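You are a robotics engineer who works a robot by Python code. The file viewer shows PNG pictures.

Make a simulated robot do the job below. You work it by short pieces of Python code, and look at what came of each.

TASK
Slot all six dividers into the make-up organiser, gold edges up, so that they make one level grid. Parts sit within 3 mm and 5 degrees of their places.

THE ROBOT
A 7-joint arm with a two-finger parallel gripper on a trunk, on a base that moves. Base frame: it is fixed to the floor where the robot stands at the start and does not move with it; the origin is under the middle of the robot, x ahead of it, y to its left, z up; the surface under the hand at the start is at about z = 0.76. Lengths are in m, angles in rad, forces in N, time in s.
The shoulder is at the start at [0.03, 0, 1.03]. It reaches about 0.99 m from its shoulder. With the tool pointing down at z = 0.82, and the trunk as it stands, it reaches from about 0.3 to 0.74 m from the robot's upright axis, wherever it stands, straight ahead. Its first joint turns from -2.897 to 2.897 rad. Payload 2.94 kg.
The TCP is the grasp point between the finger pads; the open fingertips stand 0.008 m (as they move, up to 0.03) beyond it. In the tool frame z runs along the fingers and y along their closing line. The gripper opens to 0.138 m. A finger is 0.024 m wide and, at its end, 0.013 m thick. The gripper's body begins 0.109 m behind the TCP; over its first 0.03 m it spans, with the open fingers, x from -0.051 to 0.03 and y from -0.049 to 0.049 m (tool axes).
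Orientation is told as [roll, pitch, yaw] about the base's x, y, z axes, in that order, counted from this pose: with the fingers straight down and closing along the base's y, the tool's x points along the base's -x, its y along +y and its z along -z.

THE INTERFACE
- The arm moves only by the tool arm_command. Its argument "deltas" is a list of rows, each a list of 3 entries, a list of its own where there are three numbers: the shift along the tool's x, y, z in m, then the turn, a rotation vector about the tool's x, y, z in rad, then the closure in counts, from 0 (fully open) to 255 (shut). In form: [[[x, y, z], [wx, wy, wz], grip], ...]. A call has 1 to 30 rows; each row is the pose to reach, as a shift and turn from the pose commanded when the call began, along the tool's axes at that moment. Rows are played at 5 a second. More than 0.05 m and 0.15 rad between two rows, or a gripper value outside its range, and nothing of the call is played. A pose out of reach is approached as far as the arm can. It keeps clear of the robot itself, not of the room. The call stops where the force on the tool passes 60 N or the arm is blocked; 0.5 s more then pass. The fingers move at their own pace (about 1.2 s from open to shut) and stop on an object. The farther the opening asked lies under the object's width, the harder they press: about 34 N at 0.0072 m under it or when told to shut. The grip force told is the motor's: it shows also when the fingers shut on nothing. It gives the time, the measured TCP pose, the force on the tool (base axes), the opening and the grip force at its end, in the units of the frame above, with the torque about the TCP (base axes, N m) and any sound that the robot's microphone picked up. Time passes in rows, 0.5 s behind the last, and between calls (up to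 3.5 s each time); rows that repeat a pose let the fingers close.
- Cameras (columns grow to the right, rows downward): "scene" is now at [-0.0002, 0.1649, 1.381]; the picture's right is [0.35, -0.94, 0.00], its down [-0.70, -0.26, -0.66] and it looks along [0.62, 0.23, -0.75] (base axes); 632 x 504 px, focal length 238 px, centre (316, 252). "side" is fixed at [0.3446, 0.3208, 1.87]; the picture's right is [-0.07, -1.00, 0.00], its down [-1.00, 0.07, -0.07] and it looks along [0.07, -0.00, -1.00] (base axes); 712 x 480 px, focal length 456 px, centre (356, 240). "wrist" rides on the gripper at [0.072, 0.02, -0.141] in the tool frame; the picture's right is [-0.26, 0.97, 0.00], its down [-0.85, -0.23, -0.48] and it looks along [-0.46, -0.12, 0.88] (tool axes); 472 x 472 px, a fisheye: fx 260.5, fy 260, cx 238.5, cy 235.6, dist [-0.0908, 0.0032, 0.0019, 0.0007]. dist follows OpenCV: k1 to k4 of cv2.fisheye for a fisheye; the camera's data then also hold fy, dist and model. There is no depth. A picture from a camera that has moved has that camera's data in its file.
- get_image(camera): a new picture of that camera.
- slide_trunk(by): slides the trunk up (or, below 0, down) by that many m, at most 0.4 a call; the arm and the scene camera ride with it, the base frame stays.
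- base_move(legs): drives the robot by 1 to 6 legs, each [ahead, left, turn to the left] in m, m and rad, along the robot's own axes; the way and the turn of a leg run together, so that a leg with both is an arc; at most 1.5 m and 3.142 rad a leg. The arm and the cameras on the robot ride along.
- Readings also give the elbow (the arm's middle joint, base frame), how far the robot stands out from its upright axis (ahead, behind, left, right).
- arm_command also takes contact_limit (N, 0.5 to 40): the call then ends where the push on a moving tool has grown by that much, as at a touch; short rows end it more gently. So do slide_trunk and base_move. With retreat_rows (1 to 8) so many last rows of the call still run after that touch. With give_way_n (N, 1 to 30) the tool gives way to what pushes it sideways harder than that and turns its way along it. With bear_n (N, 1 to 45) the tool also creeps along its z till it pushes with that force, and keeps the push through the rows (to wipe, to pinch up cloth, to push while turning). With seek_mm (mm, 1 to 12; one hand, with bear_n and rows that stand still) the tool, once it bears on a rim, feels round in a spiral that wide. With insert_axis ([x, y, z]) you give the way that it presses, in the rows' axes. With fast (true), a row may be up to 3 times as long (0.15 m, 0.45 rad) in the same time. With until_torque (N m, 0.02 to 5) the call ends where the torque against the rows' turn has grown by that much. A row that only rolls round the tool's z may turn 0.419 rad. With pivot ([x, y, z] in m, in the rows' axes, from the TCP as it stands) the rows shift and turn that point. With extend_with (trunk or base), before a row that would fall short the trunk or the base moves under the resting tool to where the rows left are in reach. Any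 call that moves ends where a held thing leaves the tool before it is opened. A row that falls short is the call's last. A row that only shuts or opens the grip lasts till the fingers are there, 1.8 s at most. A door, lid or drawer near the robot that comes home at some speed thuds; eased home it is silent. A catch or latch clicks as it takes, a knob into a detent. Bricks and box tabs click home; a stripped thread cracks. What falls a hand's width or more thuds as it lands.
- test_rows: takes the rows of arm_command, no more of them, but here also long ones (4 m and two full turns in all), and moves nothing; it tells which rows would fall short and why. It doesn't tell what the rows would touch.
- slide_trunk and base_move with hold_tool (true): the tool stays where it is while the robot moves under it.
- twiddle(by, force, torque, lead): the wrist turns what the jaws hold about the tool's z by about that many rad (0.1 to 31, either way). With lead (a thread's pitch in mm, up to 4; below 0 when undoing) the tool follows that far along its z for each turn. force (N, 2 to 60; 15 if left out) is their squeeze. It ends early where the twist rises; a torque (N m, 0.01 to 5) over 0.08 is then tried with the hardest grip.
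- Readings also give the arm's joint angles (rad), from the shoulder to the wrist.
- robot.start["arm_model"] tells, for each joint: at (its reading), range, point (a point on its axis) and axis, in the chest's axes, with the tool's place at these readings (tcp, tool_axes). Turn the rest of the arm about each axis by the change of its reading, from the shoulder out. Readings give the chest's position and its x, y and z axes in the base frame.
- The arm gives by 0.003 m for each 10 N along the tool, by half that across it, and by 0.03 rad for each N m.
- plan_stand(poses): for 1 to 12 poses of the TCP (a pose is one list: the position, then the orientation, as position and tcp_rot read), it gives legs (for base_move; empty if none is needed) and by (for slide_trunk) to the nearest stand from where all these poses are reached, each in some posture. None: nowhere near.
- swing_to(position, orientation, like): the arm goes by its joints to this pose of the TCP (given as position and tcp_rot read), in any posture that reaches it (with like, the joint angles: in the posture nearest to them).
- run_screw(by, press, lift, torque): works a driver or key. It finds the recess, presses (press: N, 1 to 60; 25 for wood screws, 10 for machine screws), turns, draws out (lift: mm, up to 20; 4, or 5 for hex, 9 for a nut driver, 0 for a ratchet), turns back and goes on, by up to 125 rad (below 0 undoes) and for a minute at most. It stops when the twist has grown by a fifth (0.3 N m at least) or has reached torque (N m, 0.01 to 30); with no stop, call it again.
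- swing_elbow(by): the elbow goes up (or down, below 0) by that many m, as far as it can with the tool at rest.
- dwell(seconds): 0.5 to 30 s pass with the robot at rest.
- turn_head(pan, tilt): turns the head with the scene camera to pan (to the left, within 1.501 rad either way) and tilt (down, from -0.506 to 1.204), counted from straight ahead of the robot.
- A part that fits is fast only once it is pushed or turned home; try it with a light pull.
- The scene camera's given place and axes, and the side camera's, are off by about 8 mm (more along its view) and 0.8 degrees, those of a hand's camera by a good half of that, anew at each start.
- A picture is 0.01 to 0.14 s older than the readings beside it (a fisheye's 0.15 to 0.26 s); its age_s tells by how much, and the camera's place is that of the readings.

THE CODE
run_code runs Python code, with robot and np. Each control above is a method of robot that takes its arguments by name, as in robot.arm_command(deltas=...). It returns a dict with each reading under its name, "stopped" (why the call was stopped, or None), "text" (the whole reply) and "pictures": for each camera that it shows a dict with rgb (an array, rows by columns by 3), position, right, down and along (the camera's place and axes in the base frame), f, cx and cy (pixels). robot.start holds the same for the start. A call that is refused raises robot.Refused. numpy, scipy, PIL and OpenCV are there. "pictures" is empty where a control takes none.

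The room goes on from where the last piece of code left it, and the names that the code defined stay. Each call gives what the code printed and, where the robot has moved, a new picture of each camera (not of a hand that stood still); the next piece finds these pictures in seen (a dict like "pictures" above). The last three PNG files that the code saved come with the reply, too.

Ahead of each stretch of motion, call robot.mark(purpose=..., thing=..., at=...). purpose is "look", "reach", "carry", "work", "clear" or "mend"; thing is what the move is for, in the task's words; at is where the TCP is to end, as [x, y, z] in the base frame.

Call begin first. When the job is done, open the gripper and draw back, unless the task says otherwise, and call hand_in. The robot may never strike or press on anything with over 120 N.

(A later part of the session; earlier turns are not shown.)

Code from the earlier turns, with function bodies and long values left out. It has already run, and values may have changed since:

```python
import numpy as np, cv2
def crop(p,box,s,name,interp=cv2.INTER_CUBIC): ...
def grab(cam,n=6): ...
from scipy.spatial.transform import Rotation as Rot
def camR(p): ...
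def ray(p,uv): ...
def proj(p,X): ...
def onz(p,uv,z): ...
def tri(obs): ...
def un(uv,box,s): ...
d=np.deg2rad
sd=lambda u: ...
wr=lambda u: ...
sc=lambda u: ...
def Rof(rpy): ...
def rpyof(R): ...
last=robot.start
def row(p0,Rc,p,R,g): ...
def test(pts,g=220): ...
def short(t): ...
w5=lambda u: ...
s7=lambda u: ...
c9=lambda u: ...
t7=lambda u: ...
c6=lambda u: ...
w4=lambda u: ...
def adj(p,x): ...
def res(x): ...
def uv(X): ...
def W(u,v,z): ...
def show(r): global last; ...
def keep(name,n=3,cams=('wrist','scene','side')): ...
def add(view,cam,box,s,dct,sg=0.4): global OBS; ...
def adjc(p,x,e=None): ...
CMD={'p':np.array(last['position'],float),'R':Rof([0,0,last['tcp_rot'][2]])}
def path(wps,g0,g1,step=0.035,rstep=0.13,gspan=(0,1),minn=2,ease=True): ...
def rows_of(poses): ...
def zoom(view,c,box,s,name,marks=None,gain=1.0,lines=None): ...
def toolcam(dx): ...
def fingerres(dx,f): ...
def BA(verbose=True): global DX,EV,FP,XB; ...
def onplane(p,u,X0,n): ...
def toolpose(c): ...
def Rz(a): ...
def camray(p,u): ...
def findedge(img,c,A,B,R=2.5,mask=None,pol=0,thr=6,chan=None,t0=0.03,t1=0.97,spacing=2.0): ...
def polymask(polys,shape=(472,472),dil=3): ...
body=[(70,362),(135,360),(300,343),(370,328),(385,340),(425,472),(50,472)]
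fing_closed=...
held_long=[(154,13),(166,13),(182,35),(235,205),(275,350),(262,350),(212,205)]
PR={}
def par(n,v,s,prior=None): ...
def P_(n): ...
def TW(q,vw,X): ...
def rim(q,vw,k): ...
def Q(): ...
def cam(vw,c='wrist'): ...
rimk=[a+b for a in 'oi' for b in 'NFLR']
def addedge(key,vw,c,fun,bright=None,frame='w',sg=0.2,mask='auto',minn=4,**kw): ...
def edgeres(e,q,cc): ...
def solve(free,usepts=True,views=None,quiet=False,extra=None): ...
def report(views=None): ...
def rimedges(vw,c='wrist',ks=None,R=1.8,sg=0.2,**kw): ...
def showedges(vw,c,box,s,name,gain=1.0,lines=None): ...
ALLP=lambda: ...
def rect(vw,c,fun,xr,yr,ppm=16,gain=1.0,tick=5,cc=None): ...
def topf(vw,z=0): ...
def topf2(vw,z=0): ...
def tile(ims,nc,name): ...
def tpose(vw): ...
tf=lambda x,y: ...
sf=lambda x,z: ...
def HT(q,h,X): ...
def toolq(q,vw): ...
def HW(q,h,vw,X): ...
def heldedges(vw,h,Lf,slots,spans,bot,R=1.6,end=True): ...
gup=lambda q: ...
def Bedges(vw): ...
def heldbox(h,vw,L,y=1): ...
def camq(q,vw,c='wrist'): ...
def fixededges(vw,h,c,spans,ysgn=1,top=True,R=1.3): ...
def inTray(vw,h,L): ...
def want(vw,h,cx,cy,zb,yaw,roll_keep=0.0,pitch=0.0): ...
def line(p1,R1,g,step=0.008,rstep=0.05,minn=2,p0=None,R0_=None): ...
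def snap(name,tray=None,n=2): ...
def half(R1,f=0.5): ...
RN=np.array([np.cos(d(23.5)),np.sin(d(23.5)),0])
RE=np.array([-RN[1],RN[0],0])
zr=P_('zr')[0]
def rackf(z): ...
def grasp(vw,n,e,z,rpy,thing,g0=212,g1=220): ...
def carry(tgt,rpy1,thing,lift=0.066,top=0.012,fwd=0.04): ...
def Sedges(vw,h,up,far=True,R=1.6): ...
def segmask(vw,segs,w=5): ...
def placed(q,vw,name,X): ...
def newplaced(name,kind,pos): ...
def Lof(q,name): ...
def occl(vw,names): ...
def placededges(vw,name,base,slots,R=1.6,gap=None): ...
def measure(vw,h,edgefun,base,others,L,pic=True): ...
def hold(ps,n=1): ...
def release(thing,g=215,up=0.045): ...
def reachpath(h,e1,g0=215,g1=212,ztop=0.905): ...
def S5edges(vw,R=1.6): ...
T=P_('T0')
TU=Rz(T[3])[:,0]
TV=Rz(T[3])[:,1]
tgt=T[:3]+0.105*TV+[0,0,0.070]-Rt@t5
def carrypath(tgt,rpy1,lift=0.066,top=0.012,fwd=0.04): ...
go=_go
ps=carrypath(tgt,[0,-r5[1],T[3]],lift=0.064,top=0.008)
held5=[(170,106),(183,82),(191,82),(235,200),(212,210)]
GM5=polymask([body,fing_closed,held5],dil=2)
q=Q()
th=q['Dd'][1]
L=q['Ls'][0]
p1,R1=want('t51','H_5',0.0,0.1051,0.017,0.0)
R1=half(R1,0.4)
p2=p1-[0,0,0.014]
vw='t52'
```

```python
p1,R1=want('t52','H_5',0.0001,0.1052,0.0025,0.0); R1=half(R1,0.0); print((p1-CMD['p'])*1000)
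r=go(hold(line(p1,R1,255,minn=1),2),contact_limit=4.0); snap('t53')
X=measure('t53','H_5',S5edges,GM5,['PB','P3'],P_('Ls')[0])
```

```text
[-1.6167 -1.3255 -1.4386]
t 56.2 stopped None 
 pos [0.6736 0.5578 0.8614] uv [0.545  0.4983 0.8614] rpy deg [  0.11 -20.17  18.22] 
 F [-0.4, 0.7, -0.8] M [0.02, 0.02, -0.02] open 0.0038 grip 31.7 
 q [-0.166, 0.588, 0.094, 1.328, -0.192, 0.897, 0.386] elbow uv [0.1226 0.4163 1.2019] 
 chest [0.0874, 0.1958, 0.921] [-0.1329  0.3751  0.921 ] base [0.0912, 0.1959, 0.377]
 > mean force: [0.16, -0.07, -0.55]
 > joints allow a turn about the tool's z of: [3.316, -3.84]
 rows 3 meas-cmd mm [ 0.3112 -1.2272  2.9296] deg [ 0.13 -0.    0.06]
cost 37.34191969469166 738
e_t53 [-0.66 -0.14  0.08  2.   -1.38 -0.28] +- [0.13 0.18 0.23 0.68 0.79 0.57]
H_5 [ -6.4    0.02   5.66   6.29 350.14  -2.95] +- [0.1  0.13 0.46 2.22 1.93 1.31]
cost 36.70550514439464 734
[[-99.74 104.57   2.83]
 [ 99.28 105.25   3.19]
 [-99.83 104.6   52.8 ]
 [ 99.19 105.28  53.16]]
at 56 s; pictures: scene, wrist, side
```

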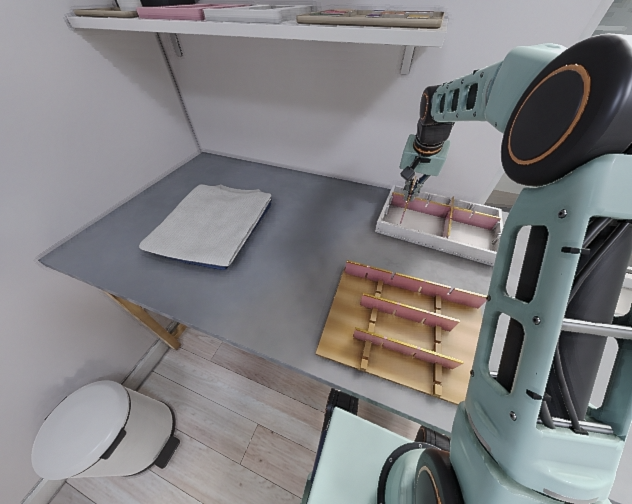

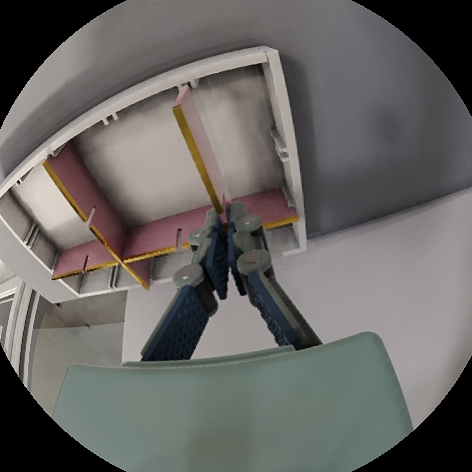

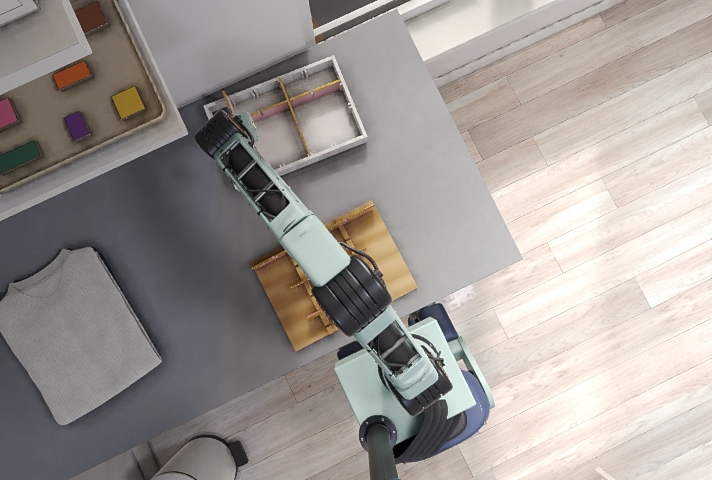

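```python
p1=CMD['p']+0.0002*TV+[0,0,-0.010]; R1=CMD['R']
r=go(hold(line(p1,R1,255,step=0.0021),1),contact_limit=4.0); snap('t54')
X=measure('t54','H_5',S5edges,GM5,['PB','P3'],P_('Ls')[0]); report(['t54'])
```

```text
t 57.5 stopped None 
 pos [0.6732 0.5576 0.8503] uv [0.5445 0.4983 0.8503] rpy deg [  0.23 -20.23  18.16] 
 F [0.0, -0.1, -0.8] M [0.06, -0.02, -0.07] open 0.0038 grip 31.7 
 q [-0.168, 0.595, 0.091, 1.347, -0.194, 0.869, 0.391] elbow uv [0.1237 0.4168 1.1992] 
 chest [0.0875, 0.1959, 0.921] [-0.1327  0.3752  0.921 ] base [0.0912, 0.1959, 0.377]
 > joints allow a turn about the tool's z of: [3.316, -3.84]
 rows 6 meas-cmd mm [-0.0261 -1.6171  1.8296] deg [ 0.25 -0.02  0.05]
cost 46.2945854400469 588
e_t54 [-1.5   0.76  1.96  0.75 -2.85  0.98] +- [0.12 0.17 0.23 0.65 0.8  0.56]
H_5 [ -6.74   0.07   5.67   6.06 350.18  -3.  ] +- [0.09 0.13 0.46 2.27 1.91 1.3 ]
cost 57.30787319789893 734
[[-99.53 104.89  -7.74]
 [ 99.49 105.31  -6.8 ]
 [-99.77 105.    42.22]
 [ 99.25 105.42  43.16]]
t54.wr.oN n142 0.10/0.32; t54.wr.oF n32 0.05/0.12; t54.wr.oL n92 0.03/0.19; t54.wr.oR n38 -0.03/0.15; t54.wr.iN n122 0.06/0.13; t54.wr.iF n39 0.10/0.41; t54.wr.iL n78 0.08/0.30; t54.wr.iR n39 0.07/0.12; t54.hl0 n22 -0.01/0.10; t54.hr0 n22 0.08/0.14; t54.hl1 n27 0.02/0.07; t54.hr1 n27 -0.07/0.17; t54.hb0 n32 -0.02/0.28; t54.he n6 -0.07/0.10; t54.heb n4 0.99/0.02
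at 58 s; pictures: scene, wrist, side
```

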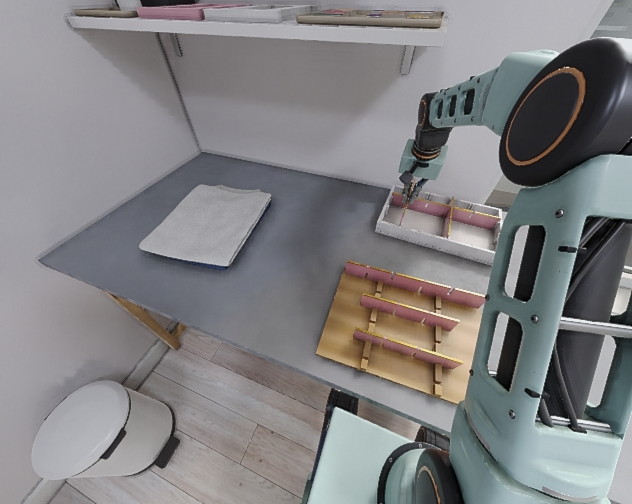

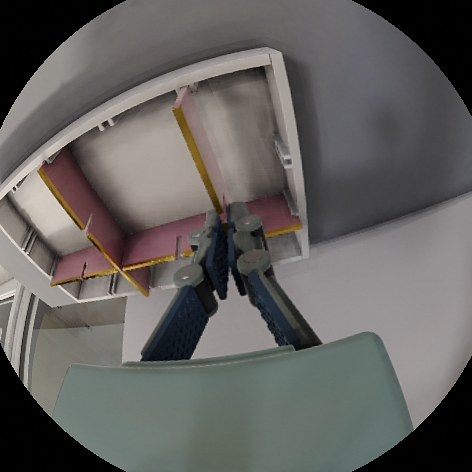

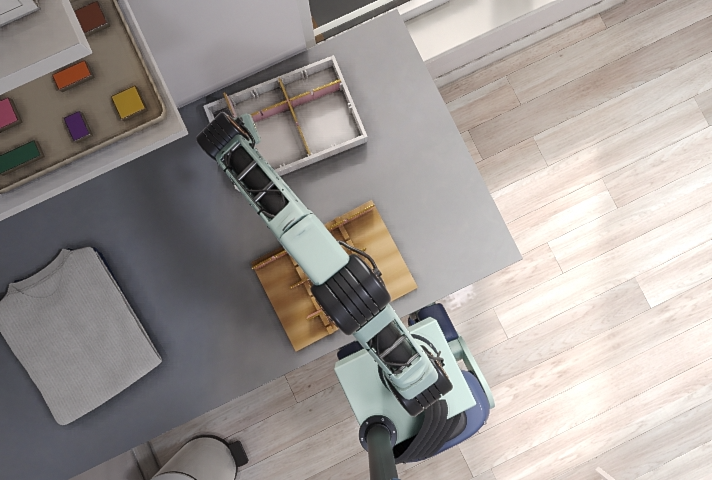

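```python
def seat(thing,zb,limit=7.0,shift=np.zeros(3),R1=None):
    R1=CMD['R'] if R1 is None else R1
    p1=CMD['p']+shift+[0,0,-0.0335-zb]; p2=p1-[0,0,0.011]; pa=CMD['p']+shift+[0,0,-0.004]
    robot.mark(purpose='work',thing=thing,at=list(map(float,p1-[0,0,0.004])))
    off=np.array(last['position'])[2]-CMD['p'][2]
    r=go(line(pa,R1,255,minn=1)+line(p1,R1,255,step=0.005,p0=pa,R0_=R1)+line(p2,R1,255,step=0.002,p0=p1,R0_=R1),contact_limit=limit)
    if r['stopped']: CMD['p']=np.array([p1[0],p1[1],r['position'][2]-off]); CMD['R']=R1
    return r
r=seat('second short divider with one down and one up slot',-0.0073); snap('t55')
X=measure('t55','H_5',S5edges,GM5,['PB','P3'],P_('Ls')[0])
zoom('t55','wrist',(0,30,350,330),3.2,'a.png',None,1.2)
```

```text
t 60.3 stopped stopped in row 12: the force on the tool changed by as much as was asked; the commanded pose now lies on the row's line, as far along as the tool got 
 pos [0.6732 0.5585 0.8202] uv [0.5449 0.4991 0.8202] rpy deg [  0.11 -20.23  18.22] 
 F [0.6, -0.2, 0.3] M [0.02, -0.1, 0.01] open 0.0038 grip 31.7 
 q [-0.175, 0.621, 0.082, 1.391, -0.202, 0.801, 0.405] elbow uv [0.1318 0.4192 1.1936] 
 chest [0.0874, 0.1958, 0.9209] [-0.1329  0.3751  0.9209] base [0.0912, 0.1959, 0.377]
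 > joints allow a turn about the tool's z of: [3.316, -3.84]
 > stopped in row 12: the force on the tool changed by as much as was asked; the commanded pose now lies on the row's line, as far along as the tool got
 rows 12 meas-cmd mm [0. 0. 0.] deg [0. 0. 0.]
cost 46.716858484110695 495
e_t55 [-1.49 -0.98 -0.55  2.12 -0.96  0.4 ] +- [0.09 0.15 0.22 0.62 0.8  0.58]
H_5 [ -6.15  -0.01   5.87   9.41 351.37  -3.62] +- [0.1  0.14 0.46 2.26 1.98 1.36]
cost 49.65248855847766 709
[[-100.58  104.73  -37.99]
 [  98.43  105.04  -37.48]
 [-100.71  104.97   11.97]
 [  98.31  105.28   12.48]]
at 60 s; pictures: scene, wrist, side, a.png
```

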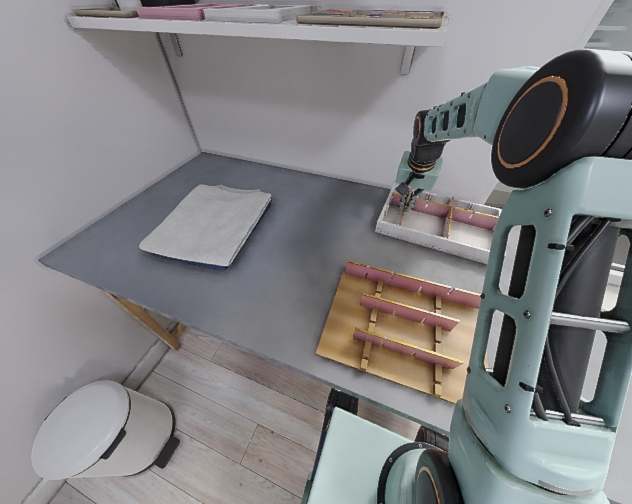

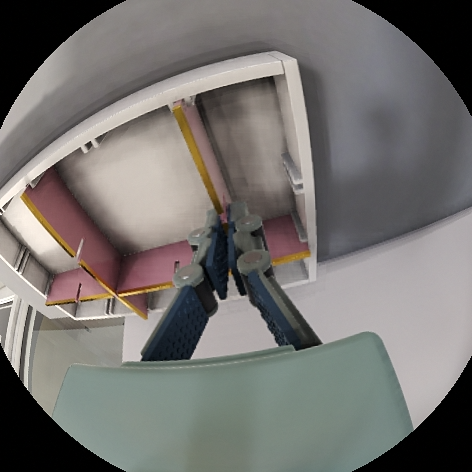

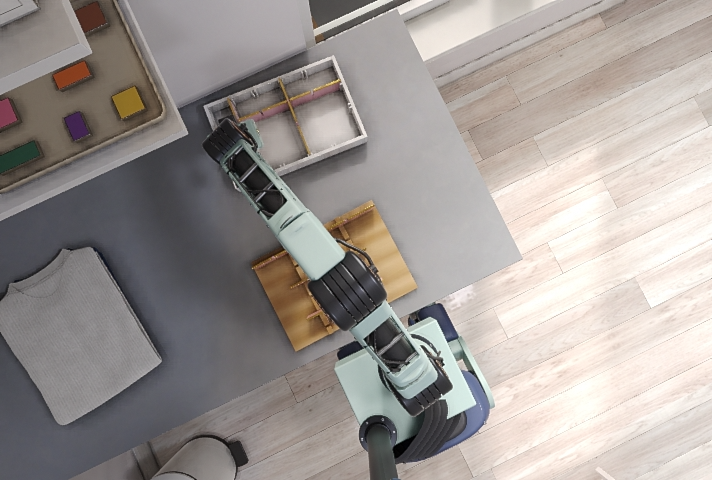

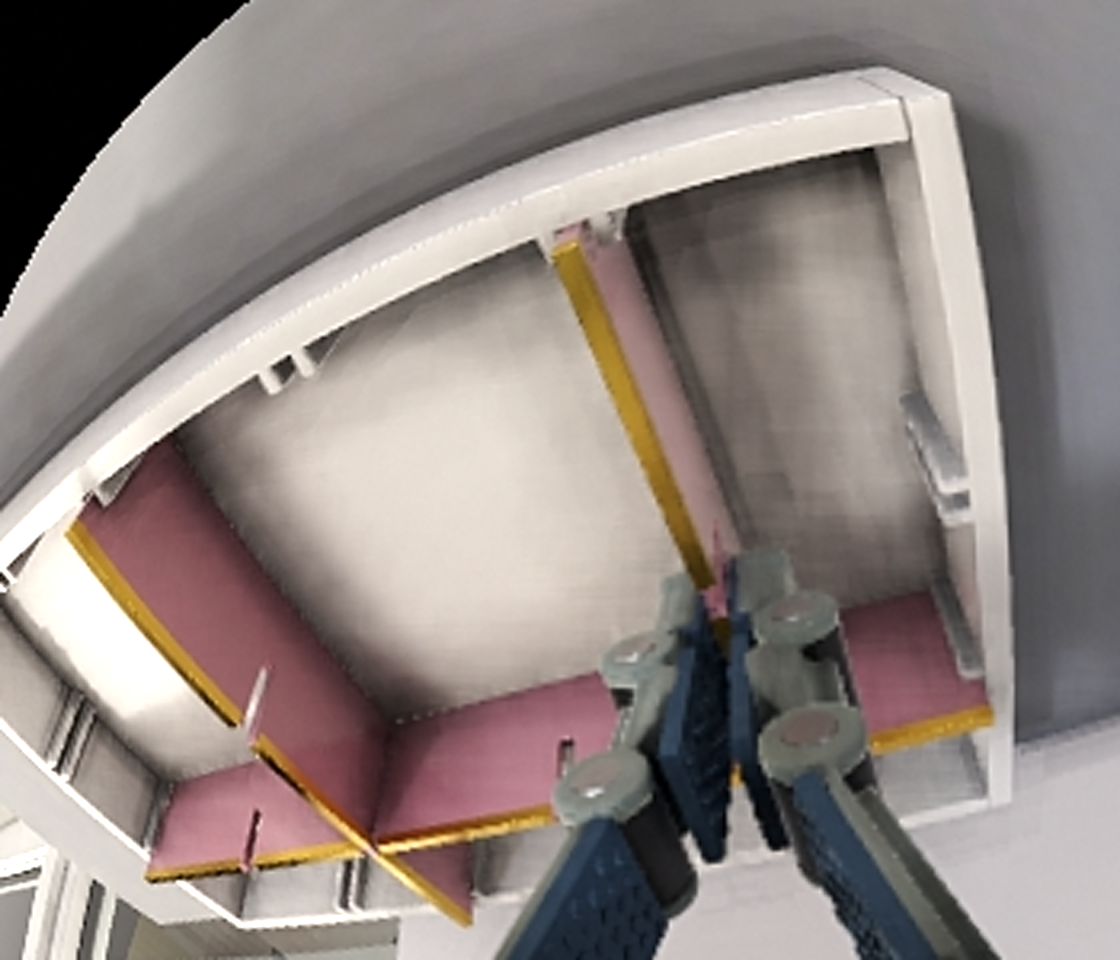

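```python
def shelfclear(ps):
    return min(float(np.linalg.norm([max(0,0.442-w[0]),max(0,0.532-w[1]),max(0,1.199-w[2])])) for w in [uv(p-0.272*R[:,2]) for p,R,g in ps])
r=release('second short divider with one down and one up slot',up=0.043); snap('r5')
hA=0.5613*RN+0.208*RE+[0,0,0.875]; eA=[0,0,d(-66.5)]
ps=reachpath(hA,eA,ztop=0.892); print('shelf',shelfclear(ps)); assert shelfclear(ps)>0.065
robot.mark(purpose='reach',thing='second long divider',at=list(map(float,hA)))
r=go(ps); snap('hA')
tile([rect('hA','wrist',rackf(zr),(35,375),(465,585),ppm=3.6,tick=10)],1,'a.png')
zoom('r5','wrist',(0,30,350,330),3.2,'b.png',None,1.2)
pe,Re=toolq(Q(),'hA'); print(pe@RN,pe@RE,pe[2],np.rad2deg(rpyof(Re)))
```

```text
t 61.8 stopped None 
 pos [0.6736 0.5578 0.863 ] uv [0.545  0.4983 0.863 ] rpy deg [  0.11 -20.23  18.22] 
 F [0.4, 0.5, -0.4] M [-0.01, 0.01, 0.02] open 0.0219 grip 0.0 
 q [-0.171, 0.585, 0.089, 1.326, -0.188, 0.901, 0.386] elbow uv [0.1193 0.4163 1.2044] 
 chest [0.0875, 0.1959, 0.921] [-0.1327  0.3752  0.921 ] base [0.0912, 0.1959, 0.377]
 > joints allow a turn about the tool's z of: [3.316, -3.84]
 rows 4 meas-cmd mm [ 0.3739 -1.4171  1.6296] deg [ 0.14 -0.06  0.06]
shelf 0.07372319666345677
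t 65.3 stopped None 
 pos [0.4305 0.4129 0.8783] uv [0.2658 0.4521 0.8783] rpy deg [  0.06  -0.29 -66.35] 
 F [-0.2, -0.3, 0.4] M [-0.02, 0.01, 0.0] open 0.0219 grip 0.1 
 q [-0.34, 0.04, -0.134, 2.0, 0.002, 1.1, 1.738] elbow uv [-0.0551  0.388   1.2774] 
 chest [0.0875, 0.1959, 0.921] [-0.1327  0.3752  0.921 ] base [0.0912, 0.1959, 0.377]
 > mean force: [-0.58, -0.42, 0.28]
 > joints allow a turn about the tool's z of: [1.222, -4.712]
 rows 17 meas-cmd mm [-1.306  -1.6663  3.3   ] deg [-0.24 -0.17  0.15]
0.5598255549504378 0.20902151503142058 0.8786983698434477 [  0.1995  -0.292  -66.456 ]
at 65 s; pictures: scene, wrist, side, a.png, b.png
```

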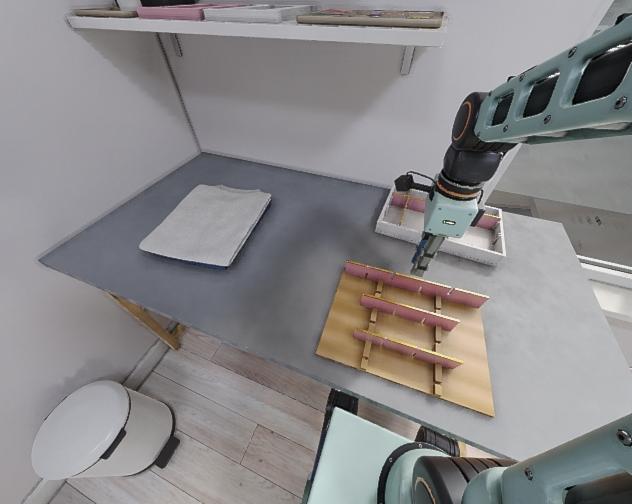

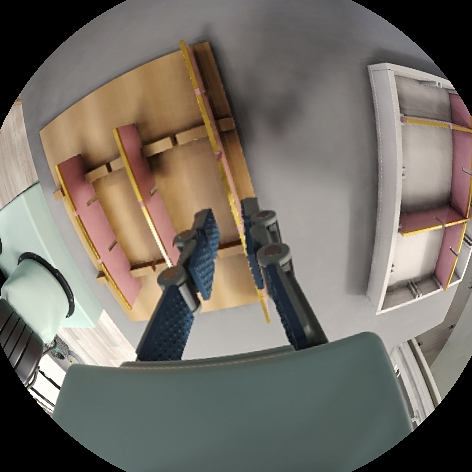

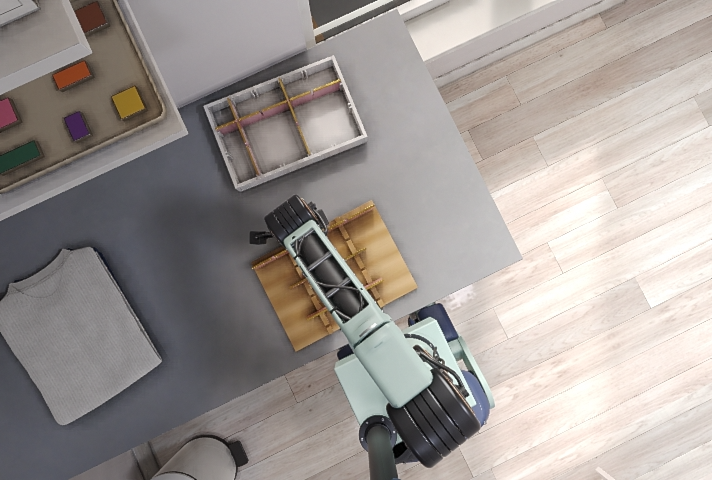

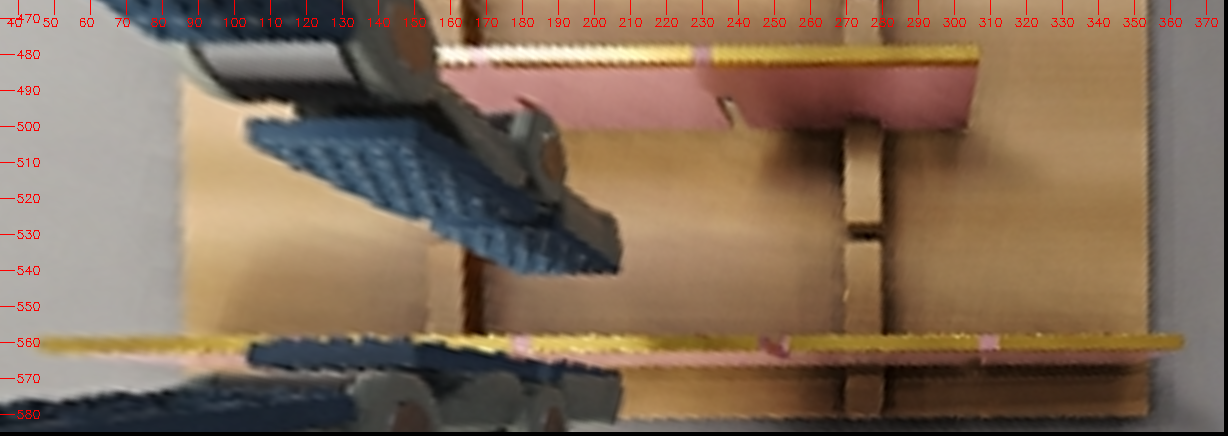

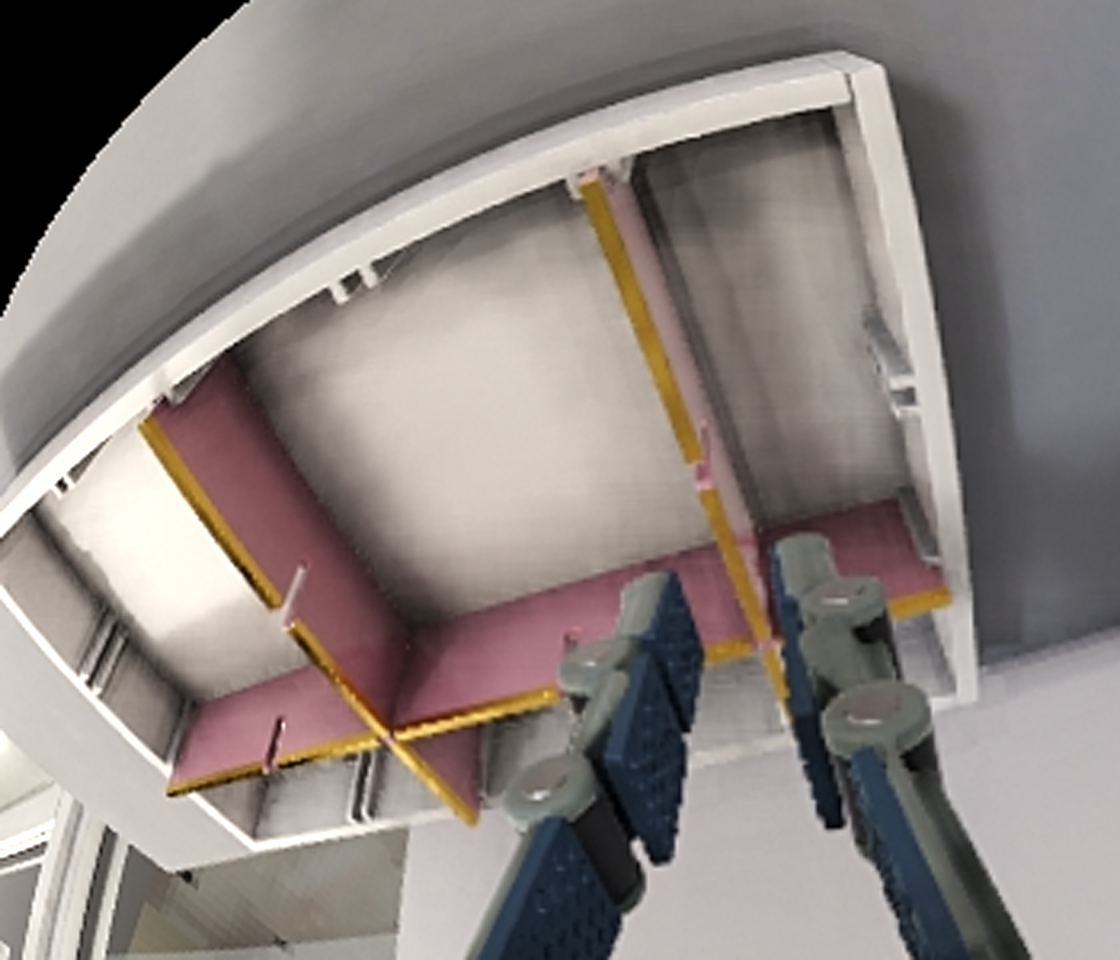

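```python
r=grasp('hA',0.5604,0.2092,0.8205,eA,'second long divider')
snap('gA'); pe,Re=toolq(Q(),'gA'); print(pe@RN,pe@RE,pe[2],np.rad2deg(rpyof(Re)))
cen=0.5604*RN+0.2045*RE+[0,0,0.8156]; tA=Re.T@(cen-pe); rA=Rot.from_matrix(Re.T@Rof([0,0,d(-66.5)])).as_rotvec(); print(tA*1000,rA)
par('H_A',[tA[0],-0.0001,tA[2],0.004,rA[1],-0.0025],[.002,.0005,.0008,.008,.003,.005])
zoom('gA','wrist',(100,0,340,380),3,'a.png',None,1.2)
```

```text
shift [  0.4556   0.3927 -58.1984] [ -0.1398   0.2043 -66.5314]
t 67.4 stopped None 
 pos [0.4317 0.4118 0.8199] uv [0.2665 0.4506 0.8199] rpy deg [ -0.29   0.29 -66.41] 
 F [-0.7, -0.3, 0.0] M [0.04, 0.03, 0.01] open 0.0039 grip 31.5 
 q [-0.328, 0.122, -0.138, 2.093, 0.026, 0.93, 1.709] elbow uv [-0.0271  0.3982  1.2717] 
 chest [0.0875, 0.1958, 0.921] [-0.1328  0.3751  0.921 ] base [0.0912, 0.1959, 0.377]
 > mean force: [-0.06, -0.25, -0.26]
 > joints allow a turn about the tool's z of: [1.222, -4.712]
 rows 6 meas-cmd mm [-0.5616 -3.1591  3.0984] deg [0.02 0.17 0.13]
0.5603830239653124 0.2090834103474134 0.8191685550842288 [ -0.0359   0.1952 -66.382 ]
[-4.5956  0.0098  3.5529] [-0.0006 -0.0034  0.0021]
at 67 s; pictures: scene, wrist, side, a.png
```

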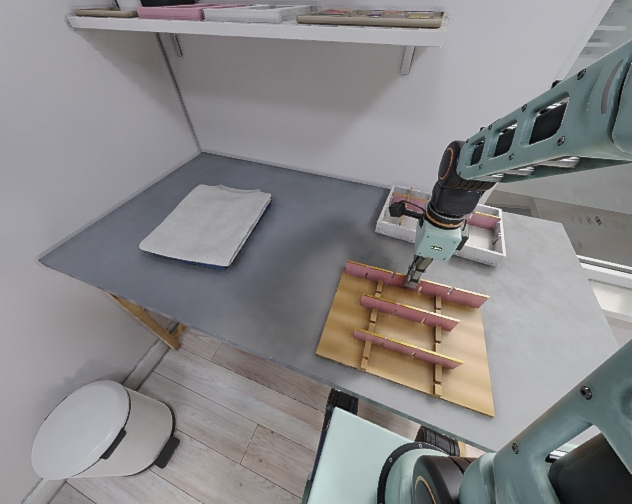

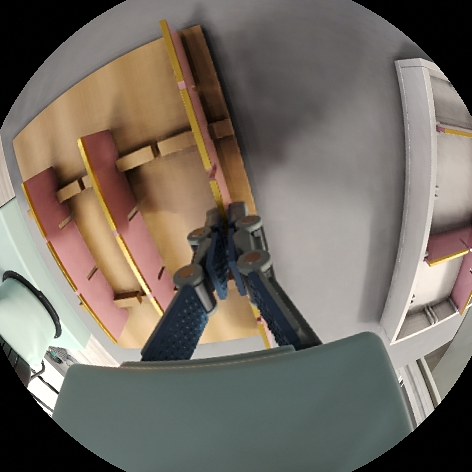

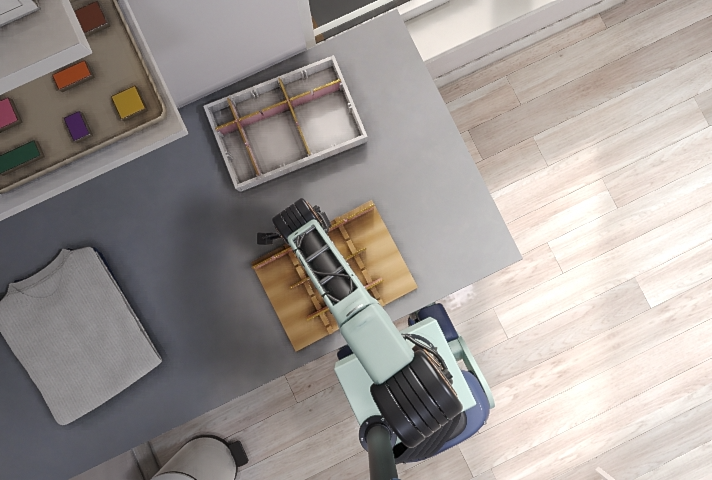

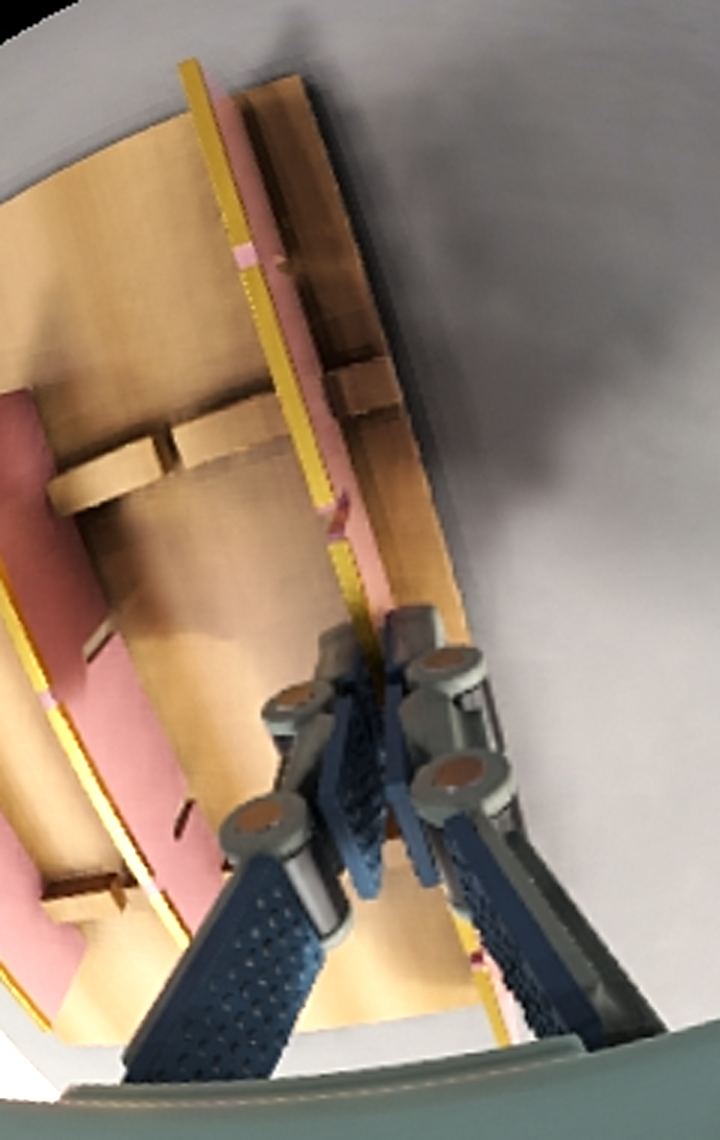

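```python
def carrypath(tgt,rpy1,lift=0.066,top=0.012,fwd=0.04):
    p0=CMD['p'].copy(); e0=rpyof(CMD['R']); e1=np.array(rpy1,float); dirv=(tgt-p0)*[1,1,0]; dirv/=np.linalg.norm(dirv); zt=max(p0[2]+lift+0.012,tgt[2]+top+0.006)
    a=p0+fwd*dirv; a[2]=zt; b=tgt-0.035*dirv; b[2]=tgt[2]+top+0.005; c=tgt+[0,0,top]
    ps=path([(p0+[0,0,0.03],e0),(p0+[0,0,lift],e0),(a,e0+0.06*(e1-e0)),(b,e0+0.95*(e1-e0)),(c,e1)],255,255,step=0.032,rstep=0.135)
    return hold(ps+[(tgt+[0,0,top*0.45],Rof(e1),255),(tgt,Rof(e1),255)],2)
off=np.array([-0.0008,-0.0017,0.0025])
Rt=Rof([0,-rA[1],T[3]-np.pi/2+0.002]); tgt=T[:3]-0.022*TU+[0,0,0.071]-Rt@tA-off
ps=carrypath(tgt,rpyof(Rt)); print(shelfclear(ps))
robot.mark(purpose='carry',thing='second long divider',at=list(map(float,tgt)))
r=go(ps); snap('tA1'); vw='tA1'
newplaced('P1','short',0.105); PR['P1'][0][2]=PR['P1'][1][2]=0.0123
def Aedges(vw,R=1.6): heldedges(vw,'H_A',lambda q:q['Dd'][0],[(lambda q:q['gy'][3],lambda q:q['gdn'][0]),(lambda q:q['gy'][2],gup),(lambda q:q['gy'][0],gup)],[(0.052,0.100),(0.110,0.156),(0.024,0.039),(-0.130,-0.092)],[(0.025,0.095),(0.112,0.150)],R=R)
GML=polymask([body,fing_closed,held_long])
X=measure(vw,'H_A',Aedges,GML,['PB','P3','P1'],P_('Dd')[0]); report([vw])
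showedges(vw,'wrist',(60,0,400,360),3.2,'a.png')
```

```text
0.11731279111177201
t 70.9 stopped None 
 pos [0.6916 0.4599 0.879 ] uv [0.526  0.4006 0.879 ] rpy deg [ -0.11   0.11 -71.62] 
 F [0.2, -0.1, -0.1] M [-0.01, 0.01, 0.01] open 0.0039 grip 31.7 
 q [-0.12, 0.792, -0.183, 0.88, 0.131, 1.482, 1.604] elbow uv [0.1758 0.4015 1.1536] 
 chest [0.0875, 0.1958, 0.921] [-0.1328  0.3751  0.921 ] base [0.0912, 0.1959, 0.377]
 > mean force: [0.26, -0.15, -0.61]
 > joints allow a turn about the tool's z of: [1.571, -4.887]
 rows 17 meas-cmd mm [-0.4247 -1.285   2.1392] deg [-0.11  0.08  0.01]
cost 34.40788215980248 892
e_tA1 [ 1.11 -0.23  0.33  0.16 -2.04  1.33] +- [0.23 0.21 0.1  0.69 0.82 0.55]
H_A [-2.88 -0.01  3.56  3.41 -3.93 -2.79] +- [0.06 0.04 0.14 1.68 1.34 0.37]
cost 39.729294105639376 932
[[ -21.98  163.05   20.26]
 [ -20.14 -155.15   21.6 ]
 [ -21.79  163.26   70.23]
 [ -19.95 -154.94   71.57]]
tA1.wr.oN n83 -0.04/0.14; tA1.wr.oF n121 -0.02/0.14; tA1.wr.oL n86 -0.01/0.12; tA1.wr.oR n35 -0.05/0.15; tA1.wr.iN n76 0.08/0.15; tA1.wr.iF n117 0.17/0.31; tA1.wr.iL n83 -0.06/0.24; tA1.wr.iR n36 0.02/0.14; tA1.hl0 n38 0.12/0.16; tA1.hr0 n37 -0.02/0.07; tA1.hl1 n29 -0.03/0.06; tA1.hr1 n29 -0.02/0.06; tA1.hl2 n12 -0.15/0.07; tA1.hr2 n12 0.16/0.06; tA1.hl3 n13 0.14/0.03; tA1.hr3 n13 -0.21/0.30; tA1.hb0 n42 -0.15/0.18; tA1.hb1 n20 0.09/0.15; tA1.he n5 0.21/0.02; tA1.hv n7 -0.17/0.10; tA1.hs0-1 n5 -0.20/0.02; tA1.hs0+1 n5 -0.15/0.07; tA1.hs1-1 n5 0.07/0.10; tA1.hs1+1 n5 0.10/0.04; tA1.hs2-1 n3 -0.08/0.05; tA1.hs2+1 n3 0.07/0.08
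at 71 s; pictures: scene, wrist, side, a.png
```

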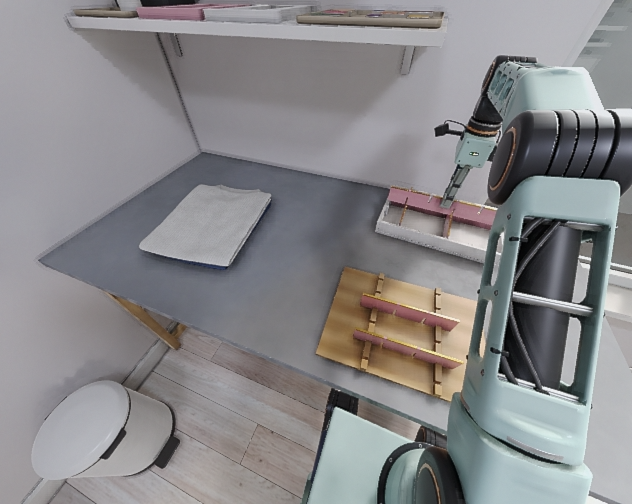

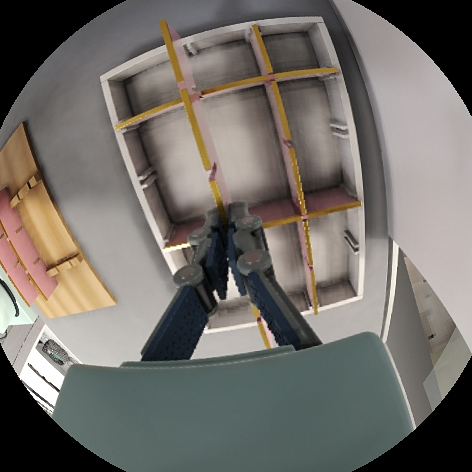

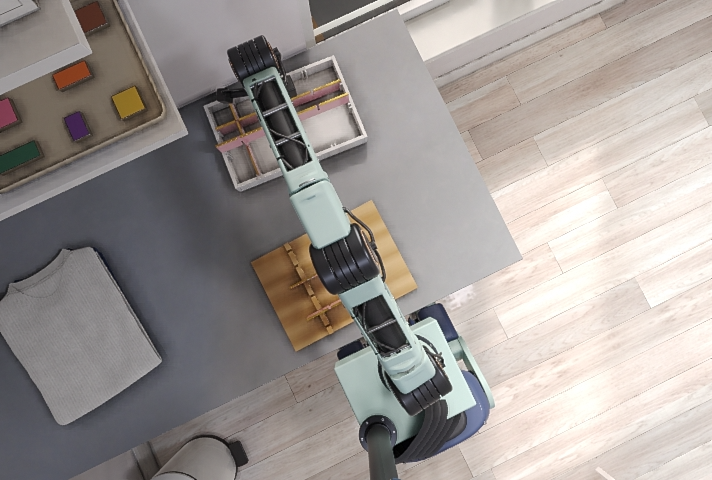

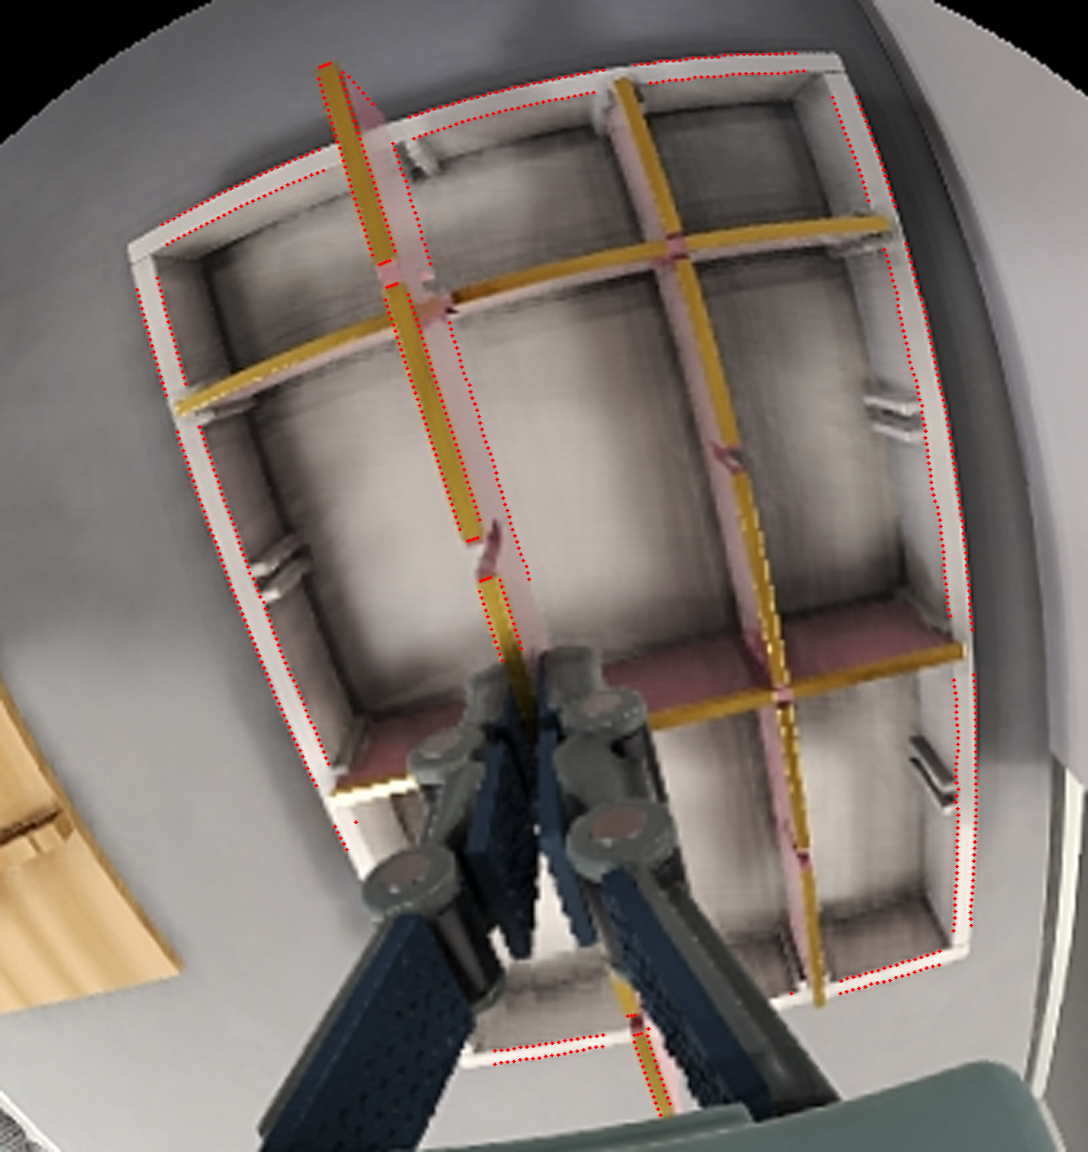

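```python
def blend(R1,ft,fy):
    e0=rpyof(CMD['R']);e1=rpyof(R1); return Rof(e0+(e1-e0)*[ft,ft,fy])
p1,R1=want('tA1','H_A',-0.0219,0.0,0.017,-np.pi/2); R1=blend(R1,0.7,0.75); p2=p1-[0,0,0.013]
robot.mark(purpose='carry',thing='second long divider',at=list(map(float,p2-[0,0,0.04])))
r=go(hold(line(p1,R1,255,minn=1)+line(p2,R1,255,step=0.0035,p0=p1,R0_=R1),2),contact_limit=4.0); snap('tA2')
X=measure('tA2','H_A',Aedges,GML,['PB','P3','P1'],P_('Dd')[0])
vw='tA2'; tile([rect(vw,'wrist',topf(vw),(-35,-9),(146,172),ppm=20,gain=1.1)],1,'c.png')
```

```text
t 72.5 stopped None 
 pos [0.6907 0.4556 0.8618] uv [0.5236 0.3969 0.8618] rpy deg [  0.     0.23 -71.91] 
 F [0.0, 0.0, -0.5] M [0.0, -0.01, 0.0] open 0.0039 grip 32.0 
 q [-0.119, 0.782, -0.183, 0.949, 0.134, 1.421, 1.595] elbow uv [0.1745 0.4003 1.1528] 
 chest [0.0875, 0.1958, 0.921] [-0.1328  0.3751  0.921 ] base [0.0912, 0.1959, 0.377]
 > mean force: [-0.33, -0.19, -0.73]
 > joints allow a turn about the tool's z of: [1.571, -4.887]
 rows 7 meas-cmd mm [-1.6562 -1.2979  1.8593] deg [-0.18  0.1  -0.03]
cost 36.0200910513948 969
e_tA2 [ 0.73 -0.45  0.77 -1.76 -1.01 -0.43] +- [0.21 0.2  0.09 0.66 0.8  0.53]
H_A [-2.86 -0.03  3.5   2.9  -3.51 -2.47] +- [0.06 0.04 0.15 1.69 1.4  0.38]
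cost 36.042092808860694 972
[[ -22.58  158.64    3.36]
 [ -22.35 -159.57    3.53]
 [ -22.56  158.67   53.32]
 [ -22.32 -159.55   53.5 ]]
at 73 s; pictures: scene, wrist, side, c.png
```

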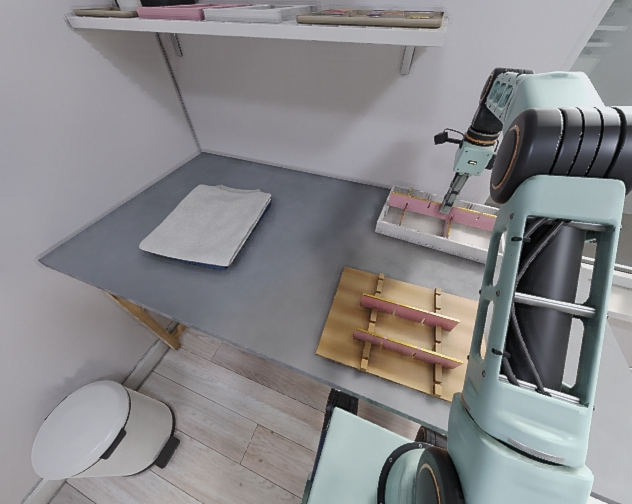

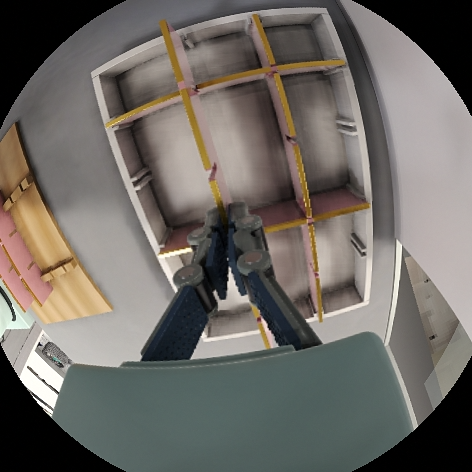

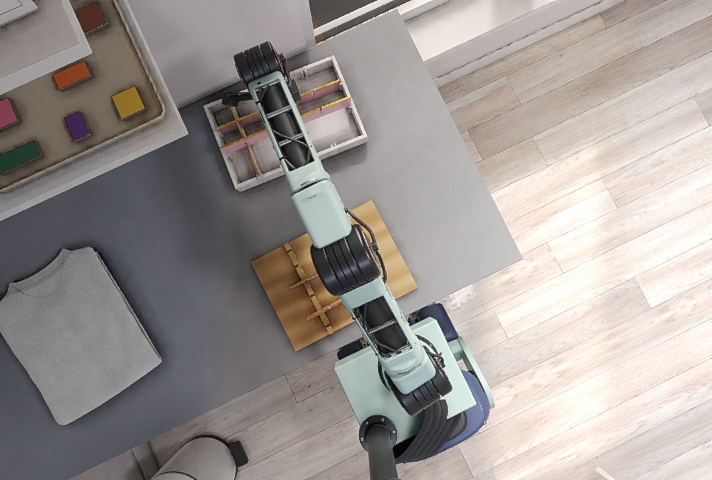

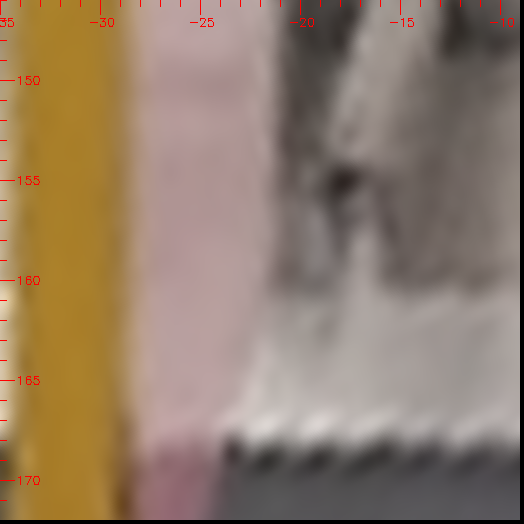

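```python
p1=CMD['p']+0.0004*TU+0.0003*TV+[0,0,-0.002]; p2=p1+[0,0,-0.0085]; R1=CMD['R']
r=go(hold(line(p1,R1,255,minn=1)+line(p2,R1,255,step=0.0022,p0=p1),1),contact_limit=4.0); snap('tA3')
X=measure('tA3','H_A',Aedges,GML,['PB','P3','P1'],P_('Dd')[0])
```

```text
t 73.9 stopped None 
 pos [0.6914 0.4563 0.851 ] uv [0.5245 0.3973 0.851 ] rpy deg [  0.     0.23 -71.91] 
 F [0.3, -0.9, -0.9] M [0.02, 0.0, -0.05] open 0.0039 grip 31.5 
 q [-0.12, 0.787, -0.183, 0.97, 0.136, 1.395, 1.595] elbow uv [0.1751 0.4015 1.1502] 
 chest [0.0875, 0.1958, 0.921] [-0.1328  0.3751  0.921 ] base [0.0912, 0.1959, 0.377]
 > joints allow a turn about the tool's z of: [1.571, -5.061]
 rows 6 meas-cmd mm [-1.2421 -1.0081  1.5593] deg [-0.18  0.1  -0.03]
cost 33.924170655591865 995
e_tA3 [ 0.36 -0.37  0.75 -0.21 -0.78 -0.23] +- [0.21 0.19 0.09 0.64 0.79 0.54]
H_A [-2.86 -0.01  3.48  4.08 -3.7  -1.94] +- [0.06 0.04 0.14 1.71 1.4  0.38]
cost 34.18990909231831 999
[[ -21.8   159.32   -6.42]
 [ -22.16 -158.89   -5.9 ]
 [ -21.64  159.4    43.55]
 [ -21.99 -158.81   44.06]]
at 74 s; pictures: scene, wrist, side
```

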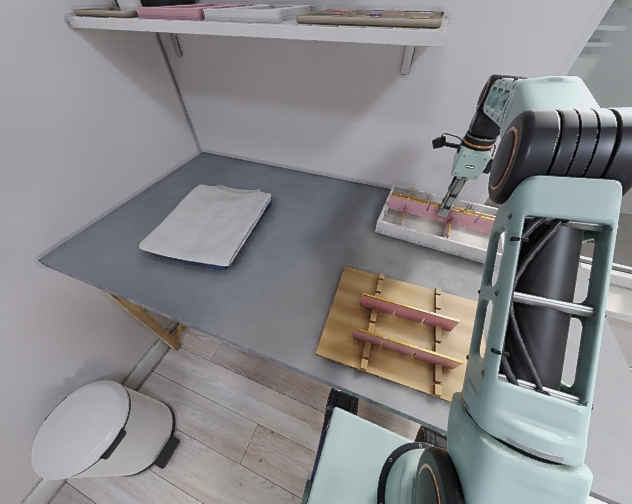

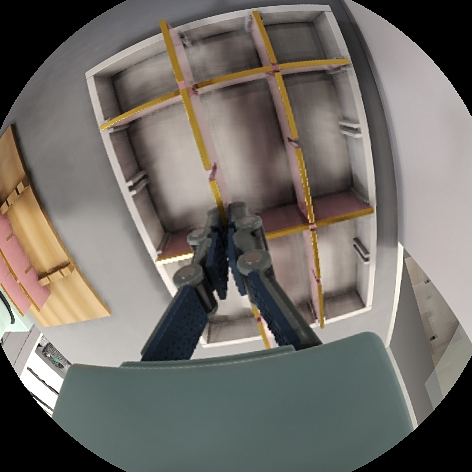

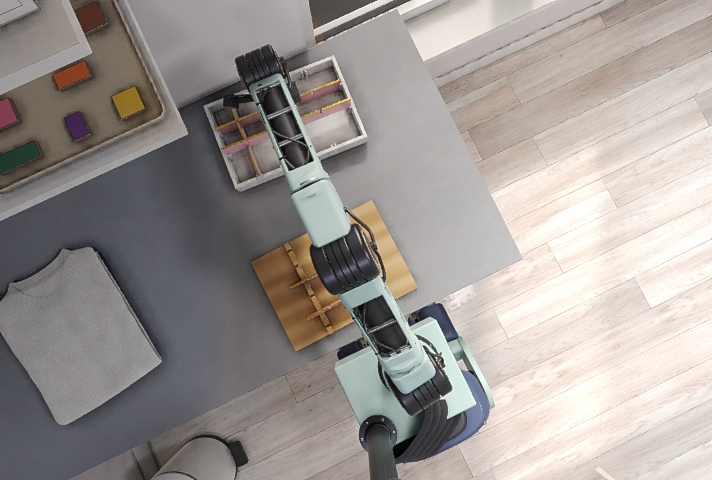

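```python
r=seat('second long divider',-0.0062); snap('tA4')
X=measure('tA4','H_A',Aedges,GML,['PB','P3','P1'],P_('Dd')[0])
zoom('tA4','wrist',(50,0,420,360),3,'a.png',None,1.1)
```

```text
t 76.8 stopped stopped in row 12: the force on the tool changed by as much as was asked; the commanded pose now lies on the row's line, as far along as the tool got 
 pos [0.6927 0.4559 0.8214] uv [0.5256 0.3965 0.8214] rpy deg [  0.     0.23 -71.91] 
 F [-0.6, 0.0, -1.1] M [-0.05, 0.02, -0.01] open 0.0039 grip 31.5 
 q [-0.124, 0.801, -0.183, 1.031, 0.14, 1.319, 1.592] elbow uv [0.1758 0.4038 1.1459] 
 chest [0.0875, 0.1958, 0.9209] [-0.1328  0.3751  0.9209] base [0.0912, 0.1959, 0.377]
 > joints allow a turn about the tool's z of: [1.571, -5.061]
 > stopped in row 12: the force on the tool changed by as much as was asked; the commanded pose now lies on the row's line, as far along as the tool got
 rows 12 meas-cmd mm [0. 0. 0.] deg [0. 0. 0.]
cost 25.68280578495947 905
e_tA4 [-0.12  0.37  0.37  0.24  0.2   0.43] +- [0.24 0.19 0.07 0.83 1.04 0.59]
H_A [-2.89 -0.07  3.61  7.41 -4.96 -2.  ] +- [0.06 0.04 0.14 1.71 1.36 0.36]
cost 27.513750427525164 908
[[ -21.93  158.79  -37.18]
 [ -22.14 -159.42  -37.16]
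 [ -21.58  158.79   12.79]
 [ -21.79 -159.42   12.81]]
at 77 s; pictures: scene, wrist, side, a.png
```

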